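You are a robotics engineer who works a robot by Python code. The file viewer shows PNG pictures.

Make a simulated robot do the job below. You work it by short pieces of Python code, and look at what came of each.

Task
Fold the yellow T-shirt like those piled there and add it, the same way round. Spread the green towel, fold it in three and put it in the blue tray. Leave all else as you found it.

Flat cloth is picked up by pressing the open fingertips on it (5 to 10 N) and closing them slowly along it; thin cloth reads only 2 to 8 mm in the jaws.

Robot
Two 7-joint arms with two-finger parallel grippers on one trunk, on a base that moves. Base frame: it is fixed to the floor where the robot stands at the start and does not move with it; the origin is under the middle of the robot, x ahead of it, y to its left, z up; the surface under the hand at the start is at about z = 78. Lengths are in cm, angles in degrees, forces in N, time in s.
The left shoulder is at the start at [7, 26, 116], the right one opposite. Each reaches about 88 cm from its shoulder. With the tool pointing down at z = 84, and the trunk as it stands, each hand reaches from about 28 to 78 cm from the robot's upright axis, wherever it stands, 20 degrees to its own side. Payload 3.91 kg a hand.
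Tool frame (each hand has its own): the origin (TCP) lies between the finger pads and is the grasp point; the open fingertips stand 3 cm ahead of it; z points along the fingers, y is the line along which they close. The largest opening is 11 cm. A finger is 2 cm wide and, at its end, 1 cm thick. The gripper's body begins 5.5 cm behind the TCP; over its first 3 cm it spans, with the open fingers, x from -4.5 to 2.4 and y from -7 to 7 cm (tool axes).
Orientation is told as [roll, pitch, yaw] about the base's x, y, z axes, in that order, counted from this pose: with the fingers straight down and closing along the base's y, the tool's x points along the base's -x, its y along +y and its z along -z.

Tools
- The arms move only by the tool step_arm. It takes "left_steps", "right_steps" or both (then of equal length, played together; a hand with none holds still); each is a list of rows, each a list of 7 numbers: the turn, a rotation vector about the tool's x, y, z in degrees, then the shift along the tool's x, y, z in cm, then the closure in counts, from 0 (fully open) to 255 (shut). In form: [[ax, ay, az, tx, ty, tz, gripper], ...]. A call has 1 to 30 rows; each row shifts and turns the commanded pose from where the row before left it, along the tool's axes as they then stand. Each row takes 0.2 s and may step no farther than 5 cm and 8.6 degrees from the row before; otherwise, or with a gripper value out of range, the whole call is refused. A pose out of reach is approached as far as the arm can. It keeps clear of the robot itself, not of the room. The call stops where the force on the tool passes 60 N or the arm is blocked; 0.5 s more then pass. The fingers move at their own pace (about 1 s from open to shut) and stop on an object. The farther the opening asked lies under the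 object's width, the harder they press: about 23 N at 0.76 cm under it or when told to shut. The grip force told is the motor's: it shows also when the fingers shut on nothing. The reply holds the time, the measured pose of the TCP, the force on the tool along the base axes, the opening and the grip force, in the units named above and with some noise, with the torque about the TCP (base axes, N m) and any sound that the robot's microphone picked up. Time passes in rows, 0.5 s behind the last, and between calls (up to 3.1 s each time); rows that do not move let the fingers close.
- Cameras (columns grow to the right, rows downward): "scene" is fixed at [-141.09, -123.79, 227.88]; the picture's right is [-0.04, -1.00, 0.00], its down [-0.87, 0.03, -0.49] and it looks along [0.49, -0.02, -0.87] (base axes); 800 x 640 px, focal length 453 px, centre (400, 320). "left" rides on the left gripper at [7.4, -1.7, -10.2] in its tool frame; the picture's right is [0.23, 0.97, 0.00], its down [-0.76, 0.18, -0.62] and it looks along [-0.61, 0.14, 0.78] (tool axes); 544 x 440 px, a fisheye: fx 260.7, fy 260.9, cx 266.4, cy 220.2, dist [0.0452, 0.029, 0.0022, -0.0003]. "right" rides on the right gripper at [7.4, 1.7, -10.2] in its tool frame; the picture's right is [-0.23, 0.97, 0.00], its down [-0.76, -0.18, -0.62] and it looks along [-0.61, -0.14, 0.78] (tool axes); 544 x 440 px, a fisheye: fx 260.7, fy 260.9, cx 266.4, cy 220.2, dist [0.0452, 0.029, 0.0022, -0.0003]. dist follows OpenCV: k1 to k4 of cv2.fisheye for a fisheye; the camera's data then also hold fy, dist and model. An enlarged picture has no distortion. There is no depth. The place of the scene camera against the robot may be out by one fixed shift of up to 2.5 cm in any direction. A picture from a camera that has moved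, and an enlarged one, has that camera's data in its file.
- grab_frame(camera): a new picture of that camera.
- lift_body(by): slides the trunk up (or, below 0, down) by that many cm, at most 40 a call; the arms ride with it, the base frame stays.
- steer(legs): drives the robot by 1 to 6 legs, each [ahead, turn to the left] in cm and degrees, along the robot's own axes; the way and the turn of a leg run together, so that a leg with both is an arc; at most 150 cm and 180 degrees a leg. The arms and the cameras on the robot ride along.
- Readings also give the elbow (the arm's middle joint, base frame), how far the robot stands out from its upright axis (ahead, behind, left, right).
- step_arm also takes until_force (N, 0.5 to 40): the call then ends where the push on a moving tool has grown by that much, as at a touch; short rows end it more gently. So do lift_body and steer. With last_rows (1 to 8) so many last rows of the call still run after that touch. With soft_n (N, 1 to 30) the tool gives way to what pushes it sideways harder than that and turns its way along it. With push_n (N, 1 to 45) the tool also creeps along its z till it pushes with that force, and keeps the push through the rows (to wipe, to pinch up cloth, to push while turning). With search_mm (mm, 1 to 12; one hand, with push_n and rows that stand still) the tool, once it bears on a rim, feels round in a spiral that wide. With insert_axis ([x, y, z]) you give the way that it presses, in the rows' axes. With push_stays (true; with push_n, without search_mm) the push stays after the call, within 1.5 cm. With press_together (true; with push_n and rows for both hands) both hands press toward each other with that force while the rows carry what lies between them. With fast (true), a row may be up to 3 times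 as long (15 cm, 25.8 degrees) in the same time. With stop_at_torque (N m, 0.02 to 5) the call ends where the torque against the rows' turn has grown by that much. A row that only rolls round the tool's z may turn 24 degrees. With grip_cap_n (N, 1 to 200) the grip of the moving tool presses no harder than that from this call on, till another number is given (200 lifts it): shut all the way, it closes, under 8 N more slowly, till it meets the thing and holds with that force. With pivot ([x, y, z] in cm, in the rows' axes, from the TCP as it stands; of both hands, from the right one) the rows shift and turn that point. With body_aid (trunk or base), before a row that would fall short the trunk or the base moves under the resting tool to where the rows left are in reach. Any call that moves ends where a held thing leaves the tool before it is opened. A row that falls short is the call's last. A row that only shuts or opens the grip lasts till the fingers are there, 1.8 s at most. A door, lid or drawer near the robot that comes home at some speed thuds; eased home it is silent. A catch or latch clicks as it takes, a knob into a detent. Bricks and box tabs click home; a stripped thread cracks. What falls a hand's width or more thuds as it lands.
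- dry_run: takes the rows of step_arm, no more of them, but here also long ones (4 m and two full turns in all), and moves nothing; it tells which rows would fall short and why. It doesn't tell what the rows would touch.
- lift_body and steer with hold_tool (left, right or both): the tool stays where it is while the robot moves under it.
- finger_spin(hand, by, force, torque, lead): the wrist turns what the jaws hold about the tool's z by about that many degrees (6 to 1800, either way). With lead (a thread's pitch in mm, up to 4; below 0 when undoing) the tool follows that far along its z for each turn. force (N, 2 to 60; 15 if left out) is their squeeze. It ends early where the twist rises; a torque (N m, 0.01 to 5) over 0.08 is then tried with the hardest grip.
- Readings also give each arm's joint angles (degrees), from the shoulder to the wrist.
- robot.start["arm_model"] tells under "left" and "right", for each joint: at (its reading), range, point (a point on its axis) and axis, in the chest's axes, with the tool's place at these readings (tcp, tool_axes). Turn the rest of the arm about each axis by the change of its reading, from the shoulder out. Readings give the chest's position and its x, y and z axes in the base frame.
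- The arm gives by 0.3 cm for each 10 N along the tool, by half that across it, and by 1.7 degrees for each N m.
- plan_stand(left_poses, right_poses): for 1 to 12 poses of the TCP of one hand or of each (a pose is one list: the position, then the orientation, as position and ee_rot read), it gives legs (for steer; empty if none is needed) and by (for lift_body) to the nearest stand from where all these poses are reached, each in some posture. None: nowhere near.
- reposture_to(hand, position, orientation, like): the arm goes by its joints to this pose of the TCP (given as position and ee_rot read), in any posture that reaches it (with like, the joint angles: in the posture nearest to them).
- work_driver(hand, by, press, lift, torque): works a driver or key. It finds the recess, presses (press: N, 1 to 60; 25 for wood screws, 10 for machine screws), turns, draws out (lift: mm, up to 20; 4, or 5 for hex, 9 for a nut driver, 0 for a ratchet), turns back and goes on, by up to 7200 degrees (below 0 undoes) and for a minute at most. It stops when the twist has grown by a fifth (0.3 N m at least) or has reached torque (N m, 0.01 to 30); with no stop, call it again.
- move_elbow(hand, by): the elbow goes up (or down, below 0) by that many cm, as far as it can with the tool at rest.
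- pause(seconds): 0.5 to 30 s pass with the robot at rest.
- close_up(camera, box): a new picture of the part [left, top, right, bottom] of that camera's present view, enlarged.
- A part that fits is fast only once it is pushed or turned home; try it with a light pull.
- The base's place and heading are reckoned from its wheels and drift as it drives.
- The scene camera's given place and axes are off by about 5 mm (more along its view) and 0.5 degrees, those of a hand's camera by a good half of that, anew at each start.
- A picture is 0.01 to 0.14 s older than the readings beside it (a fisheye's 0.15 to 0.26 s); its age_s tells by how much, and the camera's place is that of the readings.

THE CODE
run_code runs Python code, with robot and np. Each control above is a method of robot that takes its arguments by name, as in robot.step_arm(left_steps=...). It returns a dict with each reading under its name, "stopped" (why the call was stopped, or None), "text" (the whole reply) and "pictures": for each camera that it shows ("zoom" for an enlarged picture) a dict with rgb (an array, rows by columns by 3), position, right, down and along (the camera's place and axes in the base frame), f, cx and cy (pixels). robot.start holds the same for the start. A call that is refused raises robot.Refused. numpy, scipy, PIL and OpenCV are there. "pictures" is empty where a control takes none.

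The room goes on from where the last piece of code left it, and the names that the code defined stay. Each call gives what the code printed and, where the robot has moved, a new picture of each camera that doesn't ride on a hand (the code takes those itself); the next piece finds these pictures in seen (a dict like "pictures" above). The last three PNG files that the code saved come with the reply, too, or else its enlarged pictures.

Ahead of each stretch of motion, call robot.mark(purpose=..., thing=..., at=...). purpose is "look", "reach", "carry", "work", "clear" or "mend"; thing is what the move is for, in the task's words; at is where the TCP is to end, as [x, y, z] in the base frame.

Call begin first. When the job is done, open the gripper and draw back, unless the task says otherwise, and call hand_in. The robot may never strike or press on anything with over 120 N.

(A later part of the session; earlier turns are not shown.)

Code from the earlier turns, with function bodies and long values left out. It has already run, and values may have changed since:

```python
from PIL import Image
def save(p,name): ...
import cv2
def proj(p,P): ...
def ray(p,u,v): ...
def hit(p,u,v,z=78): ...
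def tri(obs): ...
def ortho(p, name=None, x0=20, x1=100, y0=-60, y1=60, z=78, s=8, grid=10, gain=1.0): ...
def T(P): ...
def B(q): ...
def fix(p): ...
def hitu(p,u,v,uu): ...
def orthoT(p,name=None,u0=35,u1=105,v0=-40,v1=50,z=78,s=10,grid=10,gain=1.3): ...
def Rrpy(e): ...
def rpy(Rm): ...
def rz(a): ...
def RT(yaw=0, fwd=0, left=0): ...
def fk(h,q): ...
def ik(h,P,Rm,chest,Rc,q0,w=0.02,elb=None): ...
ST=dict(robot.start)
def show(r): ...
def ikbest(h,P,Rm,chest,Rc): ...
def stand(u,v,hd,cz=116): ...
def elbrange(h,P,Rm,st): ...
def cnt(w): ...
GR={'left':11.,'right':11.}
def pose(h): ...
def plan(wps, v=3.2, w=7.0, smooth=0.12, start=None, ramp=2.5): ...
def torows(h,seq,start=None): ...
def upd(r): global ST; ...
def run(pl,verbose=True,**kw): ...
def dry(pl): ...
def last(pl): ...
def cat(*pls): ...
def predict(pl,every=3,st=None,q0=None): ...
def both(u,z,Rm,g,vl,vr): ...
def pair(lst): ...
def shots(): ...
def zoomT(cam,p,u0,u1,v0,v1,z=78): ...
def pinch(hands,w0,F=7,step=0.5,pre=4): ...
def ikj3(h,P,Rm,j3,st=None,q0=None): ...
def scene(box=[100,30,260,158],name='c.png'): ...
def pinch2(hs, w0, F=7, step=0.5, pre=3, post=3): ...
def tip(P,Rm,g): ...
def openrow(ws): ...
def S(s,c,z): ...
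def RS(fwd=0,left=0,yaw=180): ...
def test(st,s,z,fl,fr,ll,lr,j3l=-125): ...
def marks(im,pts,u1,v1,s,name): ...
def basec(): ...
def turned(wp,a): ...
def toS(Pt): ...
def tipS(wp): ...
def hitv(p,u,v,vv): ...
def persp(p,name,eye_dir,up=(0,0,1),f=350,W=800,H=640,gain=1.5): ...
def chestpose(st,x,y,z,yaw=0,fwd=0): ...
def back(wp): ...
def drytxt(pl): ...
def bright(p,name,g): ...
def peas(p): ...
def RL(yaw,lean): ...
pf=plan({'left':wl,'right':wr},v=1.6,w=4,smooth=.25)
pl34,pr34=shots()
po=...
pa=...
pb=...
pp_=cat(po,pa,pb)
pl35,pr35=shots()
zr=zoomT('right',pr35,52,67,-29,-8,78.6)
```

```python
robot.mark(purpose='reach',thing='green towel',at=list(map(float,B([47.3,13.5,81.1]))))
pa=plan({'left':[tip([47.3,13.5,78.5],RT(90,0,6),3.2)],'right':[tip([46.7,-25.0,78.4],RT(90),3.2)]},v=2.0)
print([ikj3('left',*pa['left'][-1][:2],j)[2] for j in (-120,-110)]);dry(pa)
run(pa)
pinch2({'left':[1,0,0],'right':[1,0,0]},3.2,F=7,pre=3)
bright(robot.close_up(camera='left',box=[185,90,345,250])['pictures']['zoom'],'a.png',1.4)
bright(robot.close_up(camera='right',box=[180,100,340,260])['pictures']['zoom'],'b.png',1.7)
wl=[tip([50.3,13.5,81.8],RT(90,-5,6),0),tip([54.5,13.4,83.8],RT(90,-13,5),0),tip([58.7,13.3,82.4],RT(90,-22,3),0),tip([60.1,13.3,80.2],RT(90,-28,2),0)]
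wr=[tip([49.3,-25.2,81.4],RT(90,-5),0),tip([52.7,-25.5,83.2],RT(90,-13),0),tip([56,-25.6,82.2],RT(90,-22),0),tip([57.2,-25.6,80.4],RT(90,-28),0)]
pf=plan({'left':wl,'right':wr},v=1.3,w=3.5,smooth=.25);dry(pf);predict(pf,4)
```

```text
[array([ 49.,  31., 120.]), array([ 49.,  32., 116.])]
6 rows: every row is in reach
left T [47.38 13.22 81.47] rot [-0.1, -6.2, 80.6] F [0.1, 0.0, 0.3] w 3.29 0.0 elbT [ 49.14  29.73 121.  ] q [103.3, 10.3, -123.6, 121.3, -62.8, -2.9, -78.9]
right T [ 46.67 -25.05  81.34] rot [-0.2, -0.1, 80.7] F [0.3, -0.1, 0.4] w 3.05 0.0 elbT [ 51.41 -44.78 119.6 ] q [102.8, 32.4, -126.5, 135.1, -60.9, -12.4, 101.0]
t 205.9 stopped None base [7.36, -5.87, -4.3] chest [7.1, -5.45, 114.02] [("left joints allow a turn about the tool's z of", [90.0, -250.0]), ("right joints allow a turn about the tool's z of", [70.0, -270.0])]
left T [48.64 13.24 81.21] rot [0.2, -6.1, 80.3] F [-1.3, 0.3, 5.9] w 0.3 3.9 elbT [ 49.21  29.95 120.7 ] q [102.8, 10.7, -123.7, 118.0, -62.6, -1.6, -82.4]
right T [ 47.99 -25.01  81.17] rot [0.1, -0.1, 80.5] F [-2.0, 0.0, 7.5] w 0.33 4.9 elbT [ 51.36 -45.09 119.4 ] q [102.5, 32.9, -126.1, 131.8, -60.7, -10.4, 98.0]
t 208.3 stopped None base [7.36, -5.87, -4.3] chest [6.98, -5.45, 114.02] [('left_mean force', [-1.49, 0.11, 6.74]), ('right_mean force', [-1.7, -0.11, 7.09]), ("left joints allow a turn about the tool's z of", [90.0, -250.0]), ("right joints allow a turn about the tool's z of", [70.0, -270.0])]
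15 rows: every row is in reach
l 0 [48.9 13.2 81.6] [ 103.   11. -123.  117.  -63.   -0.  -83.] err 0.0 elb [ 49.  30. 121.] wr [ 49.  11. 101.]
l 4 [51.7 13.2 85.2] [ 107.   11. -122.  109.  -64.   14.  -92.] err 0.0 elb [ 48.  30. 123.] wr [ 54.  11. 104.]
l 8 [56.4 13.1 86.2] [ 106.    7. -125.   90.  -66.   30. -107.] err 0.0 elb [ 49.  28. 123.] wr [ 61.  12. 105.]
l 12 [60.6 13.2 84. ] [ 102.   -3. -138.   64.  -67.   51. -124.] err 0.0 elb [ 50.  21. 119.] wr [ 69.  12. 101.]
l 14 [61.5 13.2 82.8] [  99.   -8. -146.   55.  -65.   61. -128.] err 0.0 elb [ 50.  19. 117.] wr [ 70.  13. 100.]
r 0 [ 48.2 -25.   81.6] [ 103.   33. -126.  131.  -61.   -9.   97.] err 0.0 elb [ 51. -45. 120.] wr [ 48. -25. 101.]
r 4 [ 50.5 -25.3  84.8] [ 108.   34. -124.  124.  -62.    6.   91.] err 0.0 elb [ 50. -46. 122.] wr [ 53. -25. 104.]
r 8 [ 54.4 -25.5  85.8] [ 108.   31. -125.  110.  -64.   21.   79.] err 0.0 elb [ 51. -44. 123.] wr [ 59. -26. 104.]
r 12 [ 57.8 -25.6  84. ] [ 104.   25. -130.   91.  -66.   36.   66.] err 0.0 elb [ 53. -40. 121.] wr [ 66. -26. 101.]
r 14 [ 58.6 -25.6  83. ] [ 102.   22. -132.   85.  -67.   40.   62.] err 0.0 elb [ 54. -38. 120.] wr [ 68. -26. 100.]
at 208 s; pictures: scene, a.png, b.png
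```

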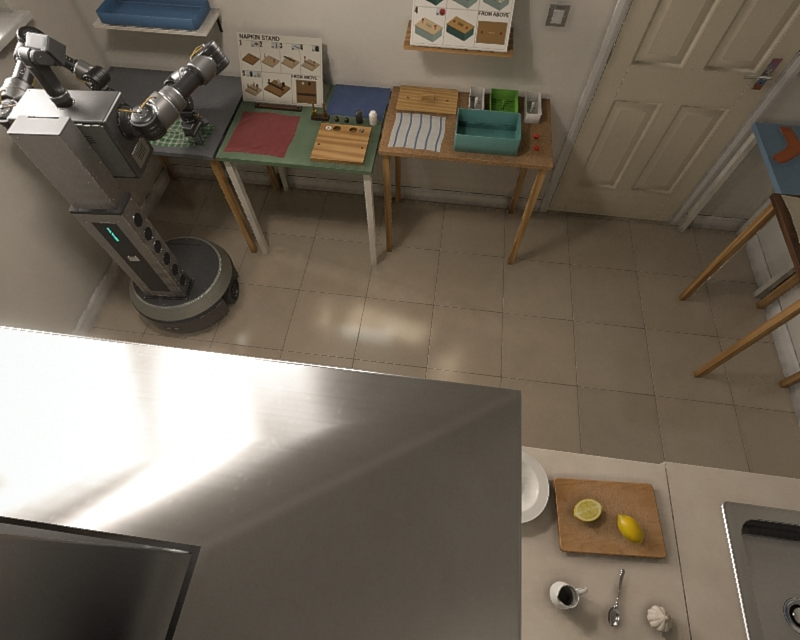

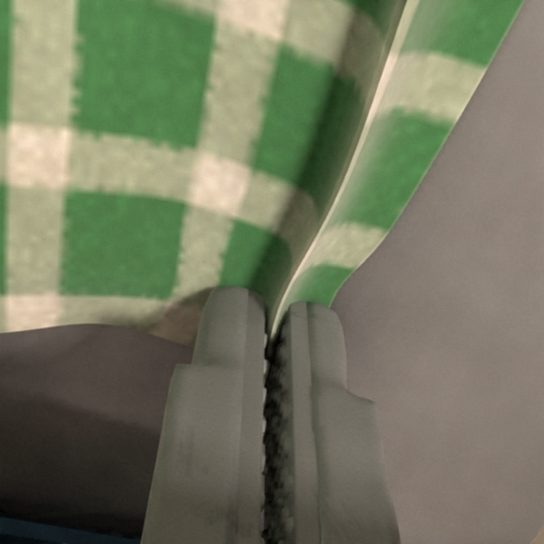

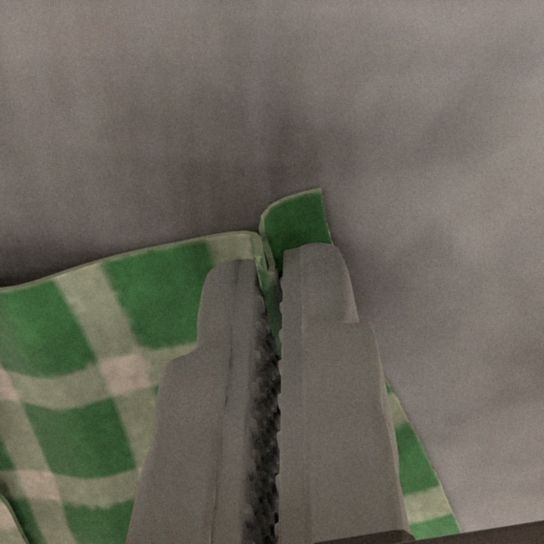

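```python
show(ST)
print(type(pf), {k:(len(v) if hasattr(v,'__len__') else v) for k,v in pf.items()})
import inspect
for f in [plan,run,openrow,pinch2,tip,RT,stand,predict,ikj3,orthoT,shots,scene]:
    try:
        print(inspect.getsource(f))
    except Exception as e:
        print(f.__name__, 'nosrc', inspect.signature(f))
l,r=shots()
```

```text
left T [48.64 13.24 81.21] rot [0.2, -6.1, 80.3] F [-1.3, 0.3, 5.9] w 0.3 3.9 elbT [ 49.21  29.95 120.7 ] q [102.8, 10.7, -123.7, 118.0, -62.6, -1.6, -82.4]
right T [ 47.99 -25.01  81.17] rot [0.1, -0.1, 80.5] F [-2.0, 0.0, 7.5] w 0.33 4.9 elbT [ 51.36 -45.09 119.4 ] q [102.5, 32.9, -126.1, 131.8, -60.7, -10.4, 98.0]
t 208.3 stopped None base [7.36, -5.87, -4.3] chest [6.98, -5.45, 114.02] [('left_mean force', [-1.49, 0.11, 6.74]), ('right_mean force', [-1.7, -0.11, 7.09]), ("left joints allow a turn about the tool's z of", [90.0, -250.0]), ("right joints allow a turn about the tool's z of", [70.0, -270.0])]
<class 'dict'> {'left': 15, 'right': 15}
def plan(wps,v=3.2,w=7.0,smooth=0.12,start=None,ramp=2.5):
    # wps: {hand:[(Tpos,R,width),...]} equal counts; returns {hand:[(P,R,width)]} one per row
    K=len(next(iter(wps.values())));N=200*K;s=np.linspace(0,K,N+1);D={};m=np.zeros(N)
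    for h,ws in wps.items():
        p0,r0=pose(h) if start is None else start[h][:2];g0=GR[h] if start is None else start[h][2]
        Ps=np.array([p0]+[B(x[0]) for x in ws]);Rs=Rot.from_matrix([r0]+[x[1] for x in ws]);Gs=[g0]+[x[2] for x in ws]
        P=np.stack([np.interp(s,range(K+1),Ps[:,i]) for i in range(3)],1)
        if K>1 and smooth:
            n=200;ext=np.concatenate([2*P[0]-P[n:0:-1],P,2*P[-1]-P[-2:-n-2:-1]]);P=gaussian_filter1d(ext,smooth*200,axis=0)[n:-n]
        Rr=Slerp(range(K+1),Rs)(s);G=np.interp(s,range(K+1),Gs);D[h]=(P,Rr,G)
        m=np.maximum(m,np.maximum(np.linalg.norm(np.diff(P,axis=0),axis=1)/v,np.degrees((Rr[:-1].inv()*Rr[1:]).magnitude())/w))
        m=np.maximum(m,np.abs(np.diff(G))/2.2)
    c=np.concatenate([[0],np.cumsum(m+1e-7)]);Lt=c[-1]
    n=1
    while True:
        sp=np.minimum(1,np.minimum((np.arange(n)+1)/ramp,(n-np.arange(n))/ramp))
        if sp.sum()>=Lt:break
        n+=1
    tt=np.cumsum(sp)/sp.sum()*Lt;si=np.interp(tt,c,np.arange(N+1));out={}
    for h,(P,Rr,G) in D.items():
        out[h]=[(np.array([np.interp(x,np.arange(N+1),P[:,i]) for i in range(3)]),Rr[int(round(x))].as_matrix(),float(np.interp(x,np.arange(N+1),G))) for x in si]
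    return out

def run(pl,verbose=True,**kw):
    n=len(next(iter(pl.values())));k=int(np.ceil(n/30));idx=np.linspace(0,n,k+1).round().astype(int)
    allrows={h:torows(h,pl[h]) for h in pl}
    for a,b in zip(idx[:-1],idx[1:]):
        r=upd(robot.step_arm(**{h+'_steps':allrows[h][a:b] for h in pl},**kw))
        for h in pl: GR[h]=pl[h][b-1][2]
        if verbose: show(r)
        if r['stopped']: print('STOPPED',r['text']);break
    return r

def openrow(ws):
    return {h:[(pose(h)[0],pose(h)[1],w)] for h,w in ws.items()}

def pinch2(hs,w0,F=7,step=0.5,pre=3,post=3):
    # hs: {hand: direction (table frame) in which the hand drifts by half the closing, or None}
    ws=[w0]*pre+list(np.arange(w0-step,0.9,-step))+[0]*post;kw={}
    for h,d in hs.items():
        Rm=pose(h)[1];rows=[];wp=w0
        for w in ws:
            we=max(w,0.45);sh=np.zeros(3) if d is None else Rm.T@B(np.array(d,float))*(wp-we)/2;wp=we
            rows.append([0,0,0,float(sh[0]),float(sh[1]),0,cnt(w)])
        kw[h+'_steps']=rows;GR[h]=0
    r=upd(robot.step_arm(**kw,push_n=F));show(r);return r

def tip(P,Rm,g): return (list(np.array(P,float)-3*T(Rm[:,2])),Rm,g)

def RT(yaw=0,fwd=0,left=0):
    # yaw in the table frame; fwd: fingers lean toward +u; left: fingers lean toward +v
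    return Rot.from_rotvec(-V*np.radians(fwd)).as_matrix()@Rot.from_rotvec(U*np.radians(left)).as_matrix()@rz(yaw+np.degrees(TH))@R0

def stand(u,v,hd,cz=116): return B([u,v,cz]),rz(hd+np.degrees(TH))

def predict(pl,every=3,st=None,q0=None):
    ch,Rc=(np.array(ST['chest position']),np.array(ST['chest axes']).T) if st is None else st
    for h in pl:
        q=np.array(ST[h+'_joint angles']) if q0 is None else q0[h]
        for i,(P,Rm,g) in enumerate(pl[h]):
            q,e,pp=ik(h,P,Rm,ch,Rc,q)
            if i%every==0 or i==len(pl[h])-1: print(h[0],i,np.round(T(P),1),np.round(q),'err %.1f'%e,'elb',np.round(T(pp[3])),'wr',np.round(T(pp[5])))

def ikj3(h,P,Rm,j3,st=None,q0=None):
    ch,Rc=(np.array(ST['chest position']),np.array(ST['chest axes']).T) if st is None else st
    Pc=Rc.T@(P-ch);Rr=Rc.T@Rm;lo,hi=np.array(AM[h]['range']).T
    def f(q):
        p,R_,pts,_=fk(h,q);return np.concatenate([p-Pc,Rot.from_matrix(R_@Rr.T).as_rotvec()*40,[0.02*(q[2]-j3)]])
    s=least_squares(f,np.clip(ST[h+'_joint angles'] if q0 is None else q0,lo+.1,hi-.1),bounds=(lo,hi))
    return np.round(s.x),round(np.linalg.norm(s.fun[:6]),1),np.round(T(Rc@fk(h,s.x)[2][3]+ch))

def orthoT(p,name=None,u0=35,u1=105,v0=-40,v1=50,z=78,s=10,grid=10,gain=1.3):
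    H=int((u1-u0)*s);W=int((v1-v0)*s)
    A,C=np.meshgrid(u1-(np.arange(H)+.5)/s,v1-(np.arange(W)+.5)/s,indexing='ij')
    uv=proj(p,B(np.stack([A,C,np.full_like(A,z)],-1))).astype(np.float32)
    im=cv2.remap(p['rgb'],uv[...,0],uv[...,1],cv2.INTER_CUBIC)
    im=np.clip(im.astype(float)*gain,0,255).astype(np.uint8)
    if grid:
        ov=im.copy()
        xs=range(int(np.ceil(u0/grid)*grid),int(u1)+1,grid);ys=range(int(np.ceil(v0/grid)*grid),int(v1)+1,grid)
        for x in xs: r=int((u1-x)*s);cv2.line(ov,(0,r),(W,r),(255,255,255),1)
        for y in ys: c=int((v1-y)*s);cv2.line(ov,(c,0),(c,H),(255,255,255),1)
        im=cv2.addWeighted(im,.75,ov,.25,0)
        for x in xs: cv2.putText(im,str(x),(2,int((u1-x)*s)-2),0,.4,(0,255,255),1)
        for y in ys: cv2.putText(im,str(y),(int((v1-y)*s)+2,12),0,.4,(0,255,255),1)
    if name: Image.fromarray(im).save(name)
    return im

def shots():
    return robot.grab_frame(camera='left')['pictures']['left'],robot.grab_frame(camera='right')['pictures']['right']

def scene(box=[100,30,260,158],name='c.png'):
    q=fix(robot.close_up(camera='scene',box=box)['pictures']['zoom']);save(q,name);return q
at 208 s; pictures: none, as the robot has not moved
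```

```python
for h in pf:
    for P,Rm,g in pf[h]: print(h,np.round(T(P),1),np.round(T(P+3*Rm[:,2]),1),g)
robot.mark(purpose='work',thing='green towel',at=list(map(float,pf['left'][-1][0])))
r=run(pf)
l,r_=shots()
bright(l,'a.png',1.3);bright(r_,'b.png',1.3)
q=scene([110,40,290,184],'c.png')
```

```text
left [48.9 13.2 81.6] [48.8 13.6 78.7] 0.0
left [49.3 13.2 82.5] [49.2 13.5 79.5] 0.0
left [49.9 13.2 83.6] [49.8 13.5 80.6] 0.0
left [50.7 13.2 84.5] [50.5 13.5 81.5] 0.0
left [51.7 13.2 85.2] [51.4 13.5 82.2] 0.0
left [52.8 13.2 85.7] [52.4 13.5 82.8] 0.0
left [54.  13.2 86.1] [53.4 13.4 83.2] 0.0
left [55.2 13.1 86.4] [54.5 13.4 83.5] 0.0
left [56.4 13.1 86.2] [55.6 13.4 83.4] 0.0
left [57.6 13.1 85.9] [56.7 13.3 83.1] 0.0
left [58.7 13.1 85.5] [57.7 13.3 82.7] 0.0
left [59.8 13.2 84.9] [58.6 13.3 82.1] 0.0
left [60.6 13.2 84. ] [59.4 13.3 81.3] 0.0
left [61.2 13.2 83.2] [59.9 13.3 80.6] 0.0
left [61.5 13.2 82.8] [60.1 13.3 80.2] 0.0
right [ 48.2 -25.   81.6] [ 48.1 -25.   78.6] 0.0
right [ 48.6 -25.1  82.3] [ 48.5 -25.1  79.3] 0.0
right [ 49.1 -25.1  83.3] [ 48.9 -25.1  80.3] 0.0
right [ 49.7 -25.2  84.2] [ 49.4 -25.2  81.2] 0.0
right [ 50.5 -25.3  84.8] [ 50.2 -25.3  81.8] 0.0
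right [ 51.4 -25.3  85.2] [ 51.  -25.3  82.3] 0.0
right [ 52.4 -25.4  85.6] [ 51.8 -25.4  82.7] 0.0
right [ 53.4 -25.5  85.8] [ 52.7 -25.5  82.9] 0.0
right [ 54.4 -25.5  85.8] [ 53.6 -25.5  82.9] 0.0
right [ 55.3 -25.6  85.5] [ 54.4 -25.6  82.7] 0.0
right [ 56.2 -25.6  85.2] [ 55.2 -25.6  82.4] 0.0
right [ 57.1 -25.6  84.8] [ 56.  -25.6  82. ] 0.0
right [ 57.8 -25.6  84. ] [ 56.6 -25.6  81.3] 0.0
right [ 58.4 -25.6  83.4] [ 57.  -25.6  80.7] 0.0
right [ 58.6 -25.6  83. ] [ 57.2 -25.6  80.4] 0.0
left T [61.56 13.26 82.62] rot [27.9, -1.8, 79.9] F [0.1, 0.2, -0.1] w 0.28 4.0 elbT [ 50.33  18.78 116.7 ] q [98.0, -7.6, -144.1, 54.1, -68.1, 59.3, -130.1]
right T [ 58.71 -25.58  82.81] rot [27.8, 0.0, 80.7] F [0.3, -0.2, 0.4] w 0.32 4.8 elbT [ 53.6  -38.34 119.4 ] q [101.8, 21.9, -131.4, 84.6, -67.1, 39.6, 62.1]
t 211.8 stopped None base [7.36, -5.87, -4.3] chest [7.08, -5.48, 114.04] [("left joints allow a turn about the tool's z of", [50.0, -310.0]), ("right joints allow a turn about the tool's z of", [110.0, -240.0])]
at 212 s; pictures: scene, a.png, b.png, c.png
```

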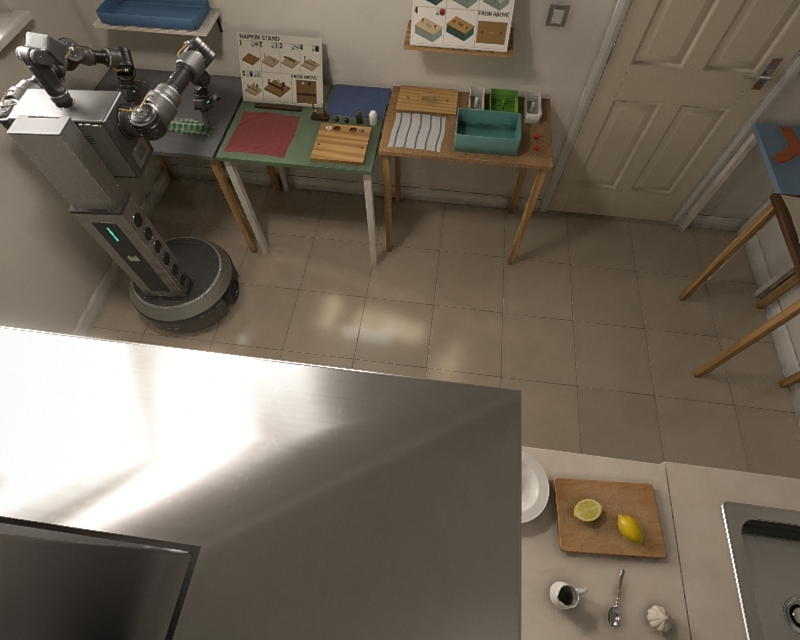

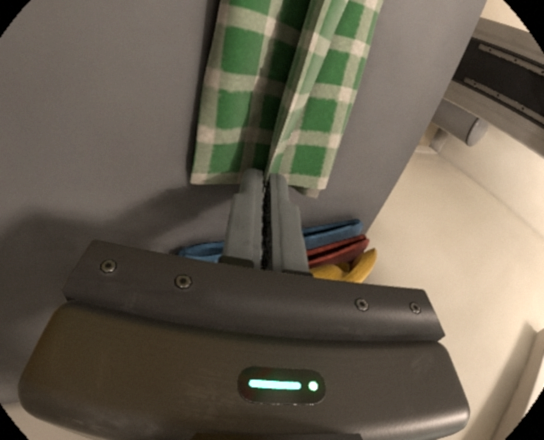

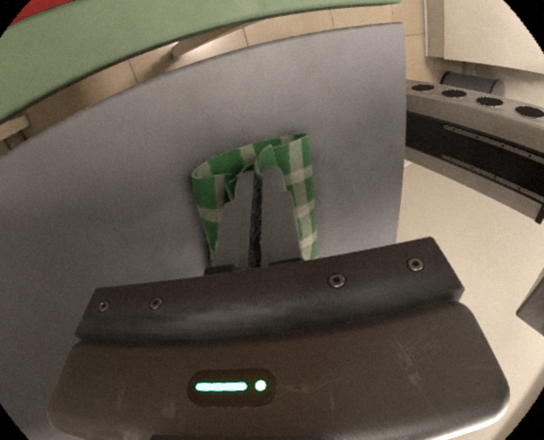

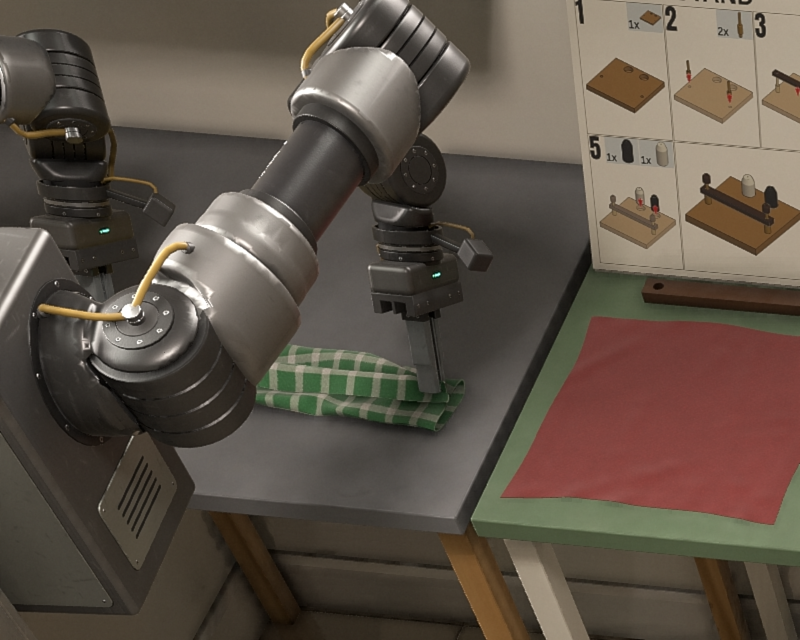

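```python
a=orthoT(l,None,44,74,-10,24,78.6,s=20,grid=2)
b=orthoT(r_,None,44,74,-36,-10,78.6,s=20,grid=2)
Image.fromarray(np.hstack([a,b])).save('a.png')
orthoT(q,'b.png',44,74,-36,0,78.6,s=20,grid=2)
zl=robot.close_up(camera='left',box=[150,0,420,218])['pictures']['zoom'];zr=robot.close_up(camera='right',box=[170,100,350,250])['pictures']['zoom']
Image.fromarray(np.hstack([cv2.resize(zl['rgb'],(680,550)),cv2.resize(zr['rgb'],(680,550))])).save('c.png')
```

```text
at 212 s; pictures: a.png, b.png, c.png
```

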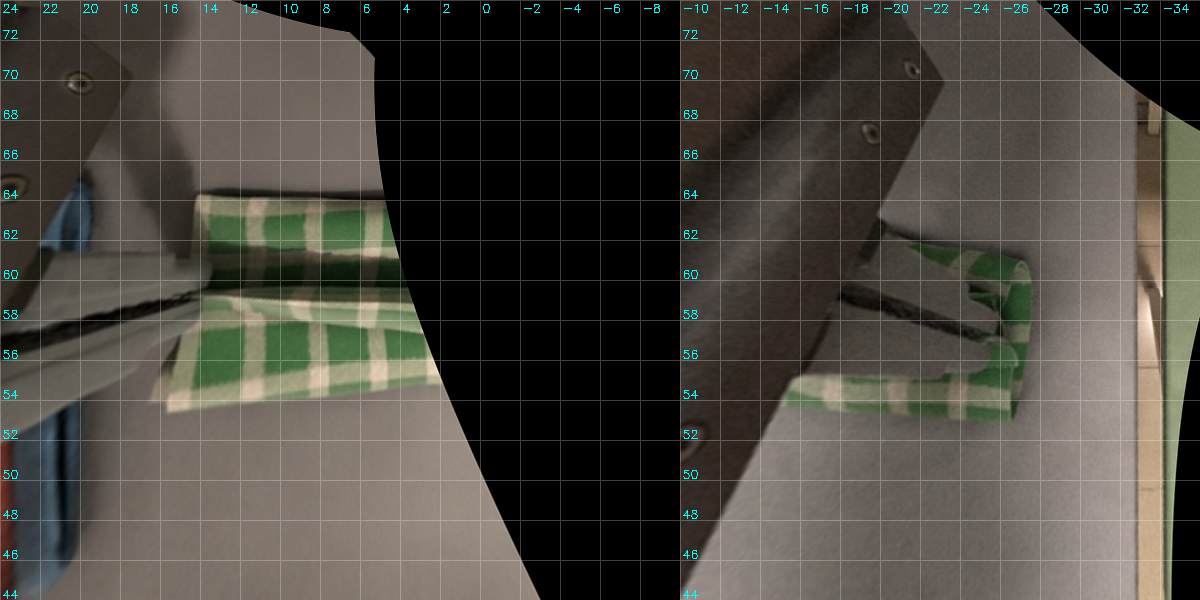

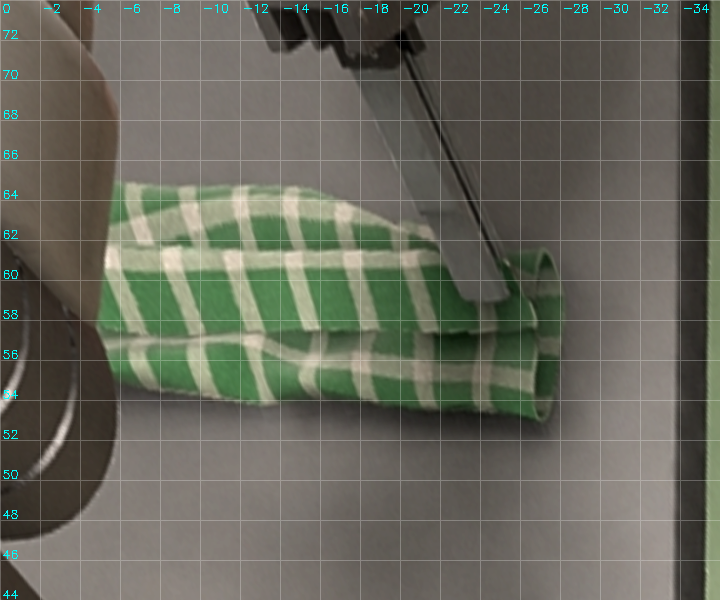

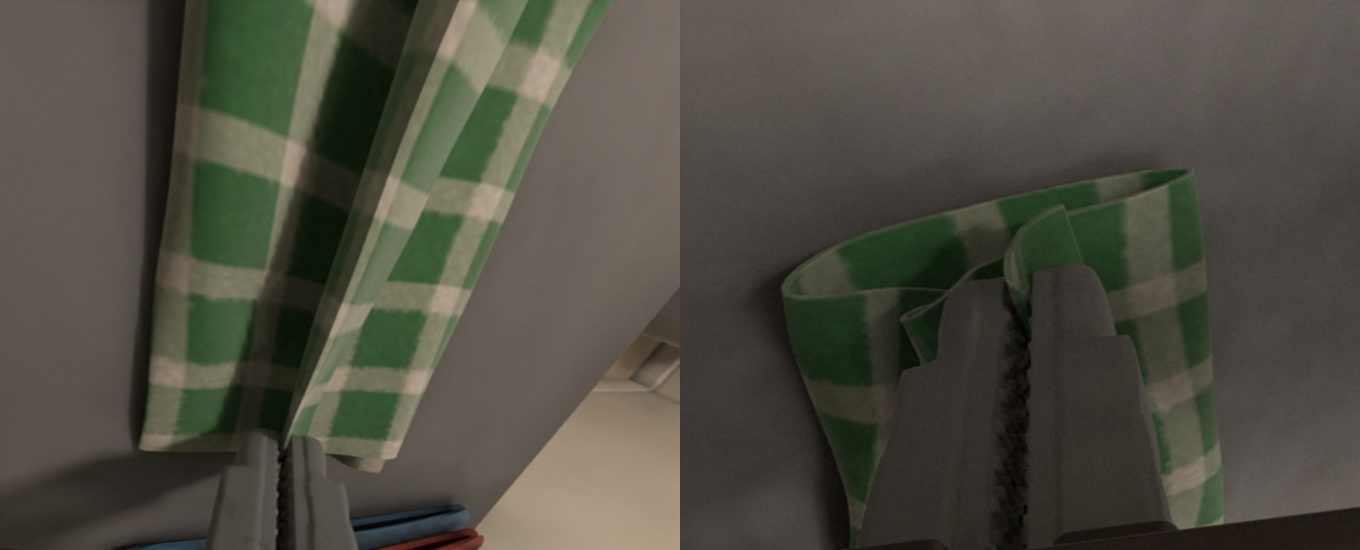

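```python
robot.mark(purpose='work',thing='green towel',at=list(map(float,B([64.5,13.3,83.5]))))
p1=plan({'left':[tip([60.5,13.3,80.3],RT(90,-20,2),1.6)],'right':[tip([57.6,-25.6,80.4],RT(90,-20),1.6)]},v=0.5,w=4,ramp=1.5)
print(len(p1['left']))
r=run(p1)
def look2(name='c.png',bl=[150,0,420,218],br=[150,80,380,265]):
    zl=robot.close_up(camera='left',box=bl)['pictures']['zoom'];zr=robot.close_up(camera='right',box=br)['pictures']['zoom']
    im=np.hstack([cv2.resize(zl['rgb'],(680,550)),cv2.resize(zr['rgb'],(680,550))]).astype(float)*1.4
    Image.fromarray(np.clip(im,0,255).astype(np.uint8)).save(name);return zl,zr
zl,zr=look2('a.png')
q=scene([160,100,230,156],'b.png')
```

```text
3
left T [61.57 13.26 83.14] rot [20.1, -1.7, 80.2] F [0.5, 0.2, 0.0] w 1.59 0.2 elbT [ 50.21  23.22 118.9 ] q [100.5, 0.0, -132.3, 66.4, -66.9, 42.5, -121.8]
right T [ 58.62 -25.6   83.23] rot [20.2, 0.0, 80.7] F [0.1, -0.5, 0.0] w 1.62 0.1 elbT [ 52.8 -40.9 120.4] q [103.6, 26.0, -128.2, 93.1, -64.7, 29.5, 68.4]
t 212.9 stopped None base [7.36, -5.87, -4.3] chest [7.08, -5.46, 114.04] [("left joints allow a turn about the tool's z of", [60.0, -300.0]), ("right joints allow a turn about the tool's z of", [110.0, -240.0])]
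at 213 s; pictures: scene, a.png, b.png
```

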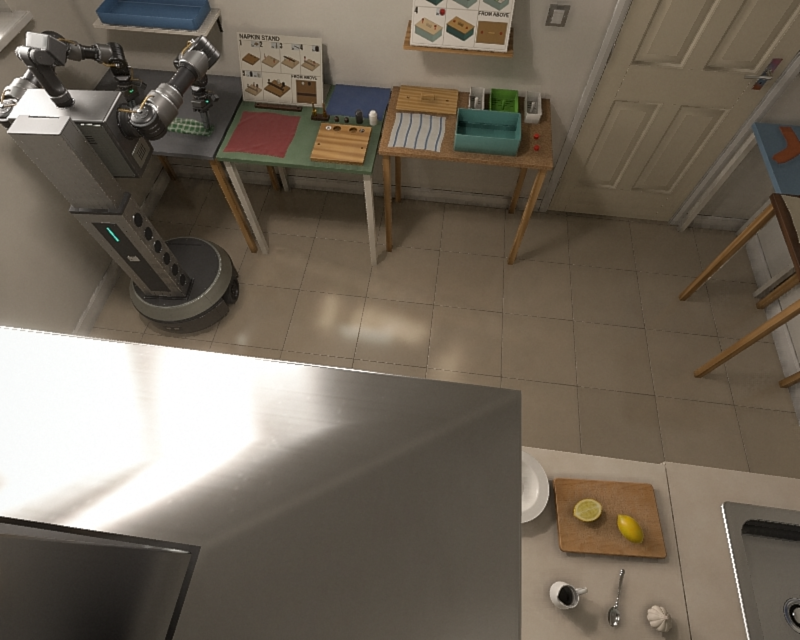

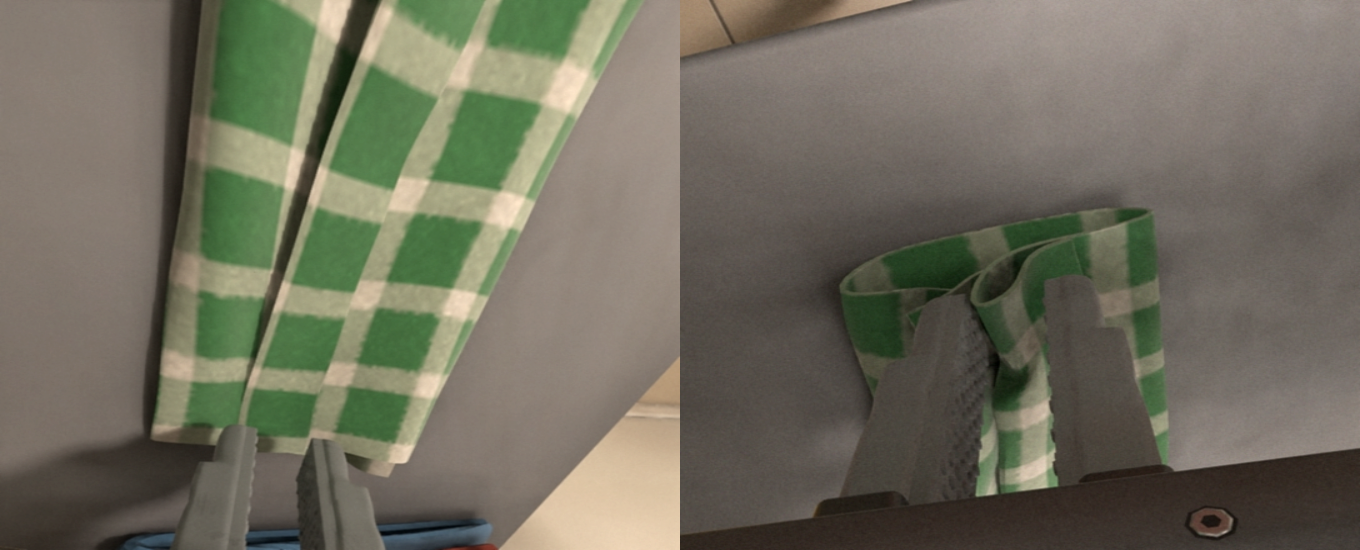

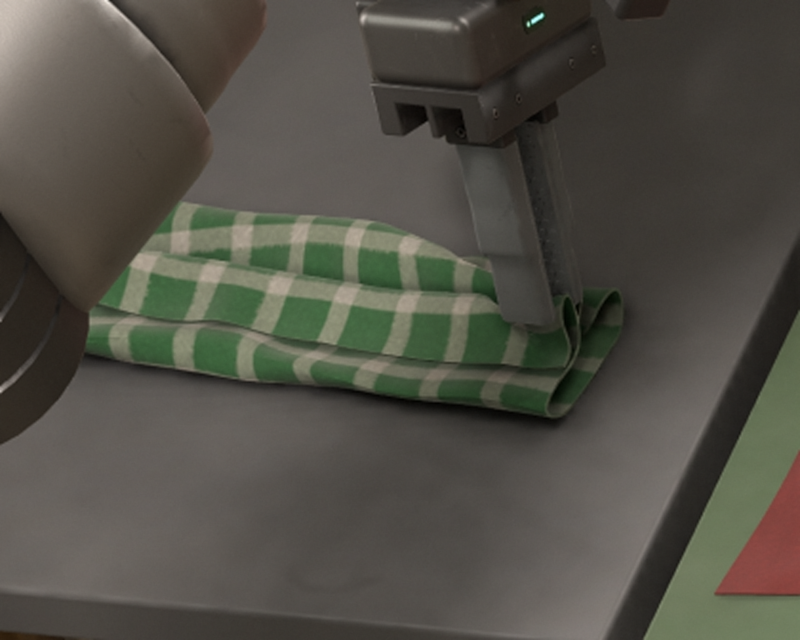

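```python
save(zr,'a.png');save(zl,'b.png');print(zr['rgb'].shape,zl['rgb'].shape,q['rgb'].shape)
l,r_=shots()
a=orthoT(l,None,48,70,-4,20,79.2,s=25,grid=2)
b=orthoT(q,None,48,70,-30,-4,79.2,s=25,grid=2)
Image.fromarray(np.hstack([a,b])).save('c.png')
```

```text
(544, 544, 3) (544, 544, 3) (640, 800, 3)
at 213 s; pictures: a.png, b.png, c.png
```

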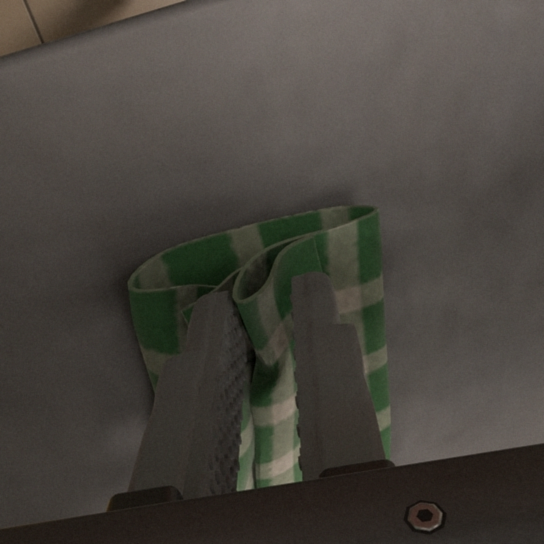

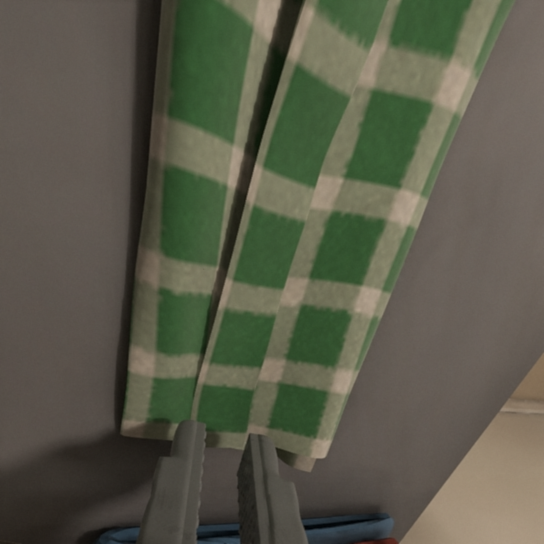

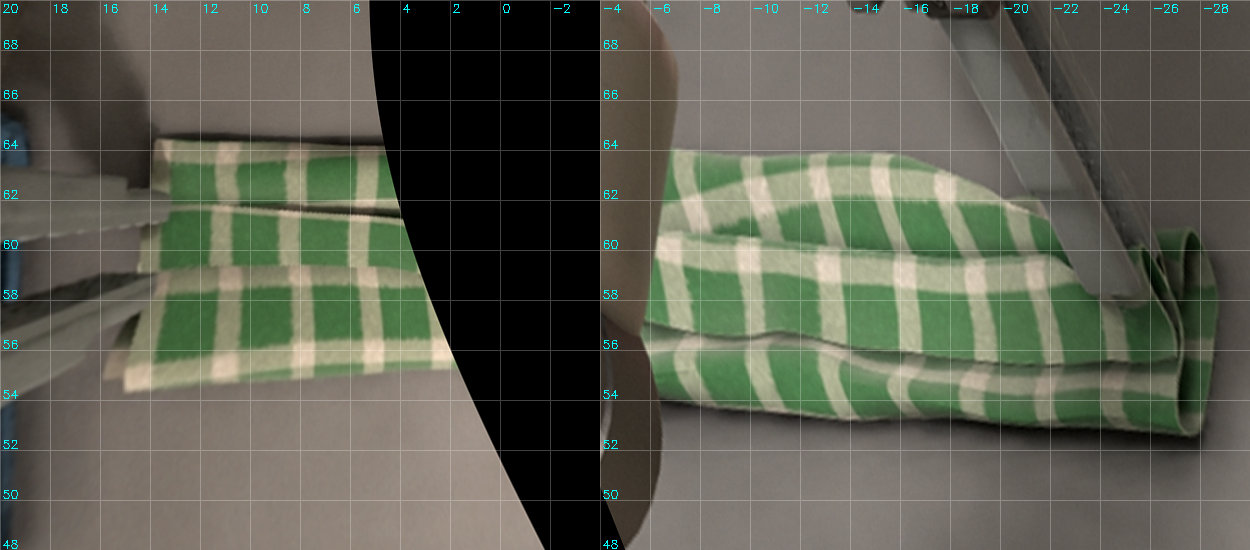

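```python
for nm,(x,y) in dict(nearfold=(378,210),hemcorner=(315,237),hemedge=(321,268),loop=(236,298),farfold=(130,286),near2=(383,290),near3=(387,400)).items():
    print(nm,[np.round(T(hit(zr,x,y,z)),1).tolist() for z in (78.5,79.2,80)])
print('tri hem corner',[np.round(T(x),1) if i==0 else x for i,x in enumerate(tri([(zr,315,237),(q,563,368)]))])
print('tri near fold',[np.round(T(x),1) if i==0 else x for i,x in enumerate(tri([(zr,378,210),(q,551,414)]))])
print('tri far fold',[np.round(T(x),1) if i==0 else x for i,x in enumerate(tri([(zr,130,286),(q,619,291)]))])
print('tri loop',[np.round(T(x),1) if i==0 else x for i,x in enumerate(tri([(zr,238,299),(q,569,296)]))])
for nm,(x,y) in dict(edge0=(250,430),edge1=(283,295),edge2=(318,185),loop0=(195,400),loop1=(222,285),near0=(328,450),near1=(385,300),far0=(123,432)).items():
    print(nm,[np.round(T(hit(zl,x,y,z)),1).tolist() for z in (78.5,79.2,80)])
```

```text
nearfold [[53.1, -26.4, 78.5], [53.4, -26.7, 79.2], [53.8, -27.0, 80.0]]
hemcorner [[55.3, -26.3, 78.5], [55.5, -26.6, 79.2], [55.8, -27.0, 80.0]]
hemedge [[55.3, -25.2, 78.5], [55.5, -25.6, 79.2], [55.8, -26.0, 80.0]]
loop [[58.2, -25.3, 78.5], [58.3, -25.7, 79.2], [58.4, -26.1, 80.0]]
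farfold [[61.1, -26.9, 78.5], [61.0, -27.2, 79.2], [61.0, -27.5, 80.0]]
near2 [[53.2, -23.6, 78.5], [53.6, -24.0, 79.2], [54.0, -24.5, 80.0]]
near3 [[53.6, -18.7, 78.5], [53.9, -19.4, 79.2], [54.3, -20.1, 80.0]]
tri hem corner [array([ 55.6, -26.8,  79.3]), [0.2, 0.2]]
tri near fold [array([ 53.3, -26.8,  78.8]), [0.29, 0.29]]
tri far fold [array([ 61.1, -27.3,  78.9]), [0.25, 0.25]]
tri loop [array([ 58.5, -26.6,  80.6]), [0.23, 0.23]]
edge0 [[58.6, 14.0, 78.5], [59.0, 13.6, 79.2], [59.5, 13.1, 80.0]]
edge1 [[58.9, 8.4, 78.5], [59.3, 8.3, 79.2], [59.8, 8.1, 80.0]]
edge2 [[58.9, 5.2, 78.5], [59.3, 5.3, 79.2], [59.7, 5.3, 80.0]]
loop0 [[61.5, 12.7, 78.5], [61.7, 12.3, 79.2], [62.0, 11.9, 80.0]]
loop1 [[61.3, 8.4, 78.5], [61.6, 8.3, 79.2], [61.9, 8.1, 80.0]]
near0 [[53.7, 15.2, 78.5], [54.3, 14.7, 79.2], [55.1, 14.1, 80.0]]
near1 [[54.4, 7.9, 78.5], [55.0, 7.8, 79.2], [55.8, 7.7, 80.0]]
far0 [[64.2, 14.3, 78.5], [64.3, 13.8, 79.2], [64.5, 13.3, 80.0]]
at 213 s; pictures: none, as the robot has not moved
```

```python
RLf=RT(90,4,4);RRf=RT(90,4,0)
p2=plan({'left':[tip([60.2,13.0,82.0],RT(90,-14,2),1.6),tip([56.7,10.5,81.8],RT(90,0,4),0.0),tip([56.5,10.5,79.0],RLf,0.0)],
         'right':[tip([57.4,-25.4,82.3],RT(90,-14),1.6),tip([54.3,-23.3,82.0],RT(90,0),0.0),tip([54.3,-23.3,79.0],RRf,0.0)]},v=1.3,w=5,ramp=2)
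print(len(p2['left']));print(dry(p2))
predict(p2,4)
```

```text
9
9 rows: every row is in reach
None
l 0 [61.4 13.2 83.7] [ 101.    1. -130.   70.  -66.   39. -120.] err 0.0 elb [ 50.  24. 120.] wr [ 67.  13. 102.]
l 4 [57.9 11.  84.8] [ 105.    8. -122.   95.  -63.   16. -100.] err 0.0 elb [ 49.  28. 122.] wr [ 59.  10. 104.]
l 8 [56.3 10.3 82. ] [ 103.    7. -123.  103.  -61.    2.  -91.] err 0.0 elb [ 50.  28. 121.] wr [ 55.   9. 101.]
r 0 [ 58.5 -25.5  83.8] [ 105.   27. -128.   96.  -64.   27.   70.] err 0.0 elb [ 52. -41. 121.] wr [ 64. -26. 102.]
r 4 [ 55.4 -23.9  85.1] [ 108.   31. -124.  116.  -62.    7.   86.] err 0.0 elb [ 51. -44. 123.] wr [ 57. -24. 104.]
r 8 [ 54.1 -23.3  82. ] [ 104.   30. -125.  122.  -60.   -8.   92.] err 0.0 elb [ 52. -43. 121.] wr [ 53. -23. 101.]
at 213 s; pictures: scene
```

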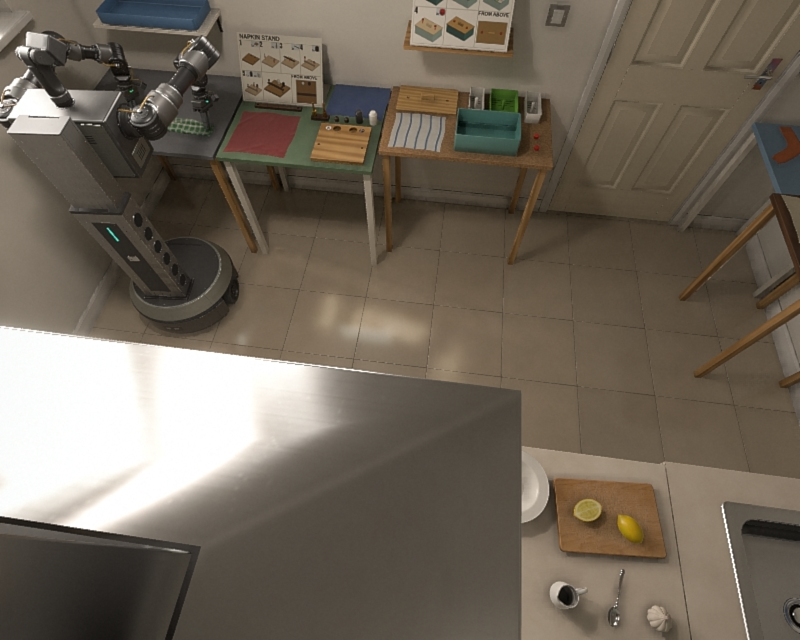

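```python
robot.mark(purpose='work',thing='green towel',at=list(map(float,p2['left'][-1][0])))
r=run(p2)
zl,zr=look2('a.png')
q=scene([160,100,230,156],'b.png')
```

```text
left T [56.31 10.27 81.98] rot [-4.2, -4.0, 81.1] F [0.4, 0.0, 0.3] w 0.0 18.3 elbT [ 49.53  27.97 120.5 ] q [102.3, 7.7, -121.9, 103.4, -62.0, 1.0, -91.3]
right T [ 54.11 -23.3   82.  ] rot [-3.9, 0.3, 80.7] F [0.2, -0.3, 0.4] w 0.0 15.2 elbT [ 51.86 -43.19 120.6 ] q [104.1, 29.8, -125.4, 122.3, -60.1, -7.8, 92.5]
t 215.3 stopped None base [7.37, -5.87, -4.3] chest [7.1, -5.46, 114.07] [("left joints allow a turn about the tool's z of", [90.0, -270.0]), ("right joints allow a turn about the tool's z of", [80.0, -260.0])]
at 215 s; pictures: scene, a.png, b.png
```

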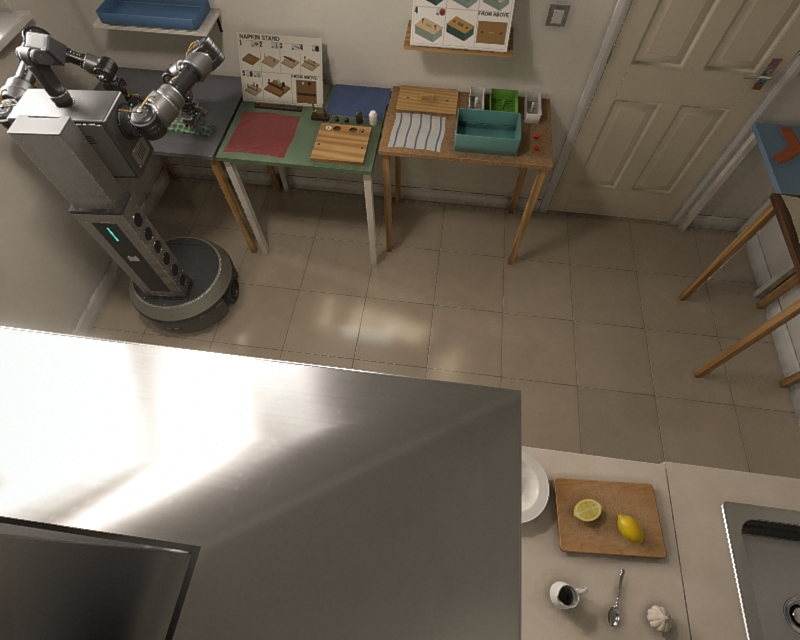

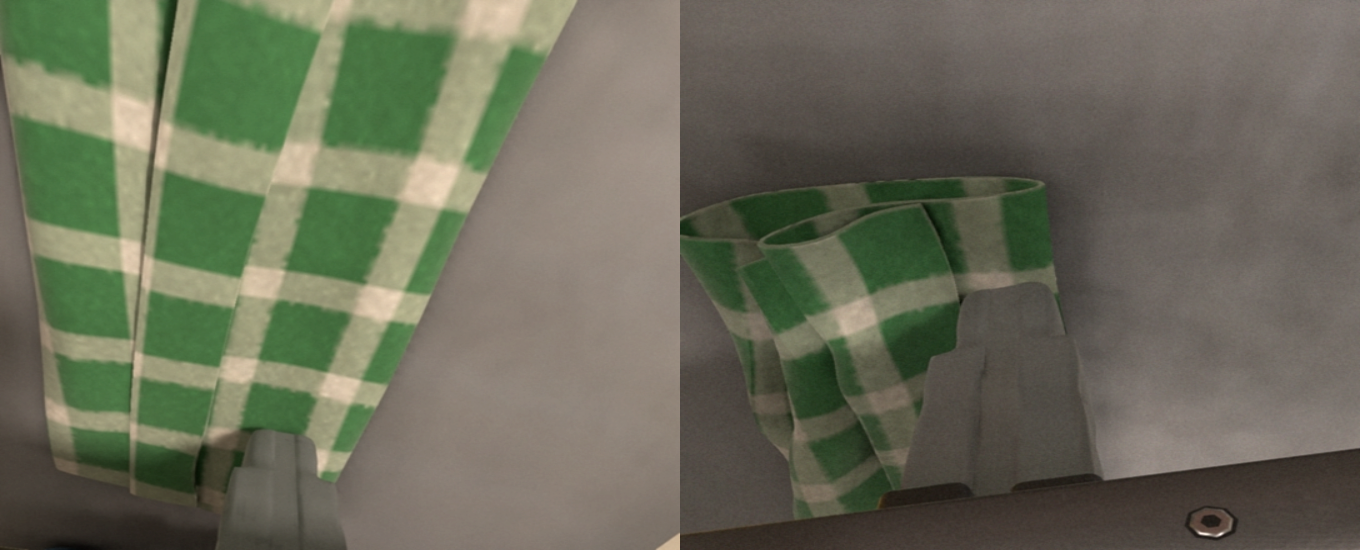

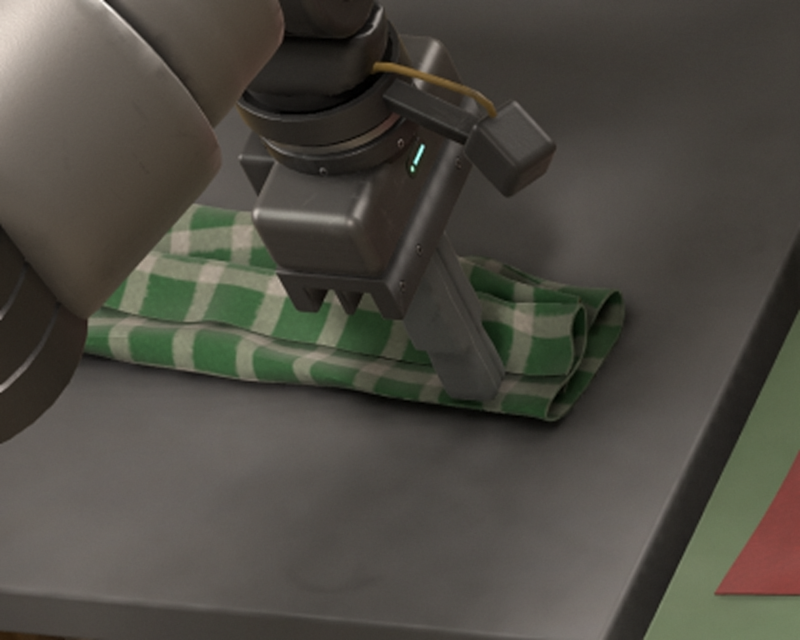

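```python
def spread2(hs,w0,w1,F=4,n=9,pre=3):
    kw={}
    for h,d in hs.items():
        Rm=pose(h)[1];sg=0 if d is None else np.sign(Rm[:,1]@B(np.array(d,float)))
        ws=[w0]*pre+list(np.linspace(w0,w1[h],n+1)[1:]);rows=[];wp=w0
        for w in ws:
            rows.append([0,0,0,0,float(sg*(w-wp)/2),0,cnt(w)]);wp=w
        kw[h+'_steps']=rows;GR[h]=w1[h]
    r=upd(robot.step_arm(**kw,push_n=F));show(r);return r
robot.mark(purpose='work',thing='green towel',at=list(map(float,B([59.5,10.3,81.7]))))
r=spread2({'left':[1,0,0],'right':[1,0,0]},0,{'left':6.2,'right':6.0},F=4,n=10)
zl,zr=look2('a.png',[120,0,420,240],[130,60,400,280])
q=scene([160,100,230,156],'b.png')
```

```text
left T [59.36 10.28 81.64] rot [-4.0, -3.9, 80.9] F [0.6, 0.0, 3.1] w 6.18 0.1 elbT [ 49.74  27.3  119.9 ] q [101.4, 6.6, -122.7, 95.4, -61.3, 4.0, -97.3]
right T [ 57.03 -23.3   81.25] rot [-3.6, 0.1, 81.0] F [-3.3, -0.2, 4.2] w 6.01 1.1 elbT [ 52.14 -43.04 119.8 ] q [102.6, 29.6, -125.0, 115.0, -59.4, -5.1, 86.2]
t 218.7 stopped None base [7.36, -5.87, -4.3] chest [6.99, -5.45, 114.07] [("left joints allow a turn about the tool's z of", [80.0, -270.0]), ("right joints allow a turn about the tool's z of", [80.0, -260.0])]
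at 219 s; pictures: scene, a.png, b.png
```

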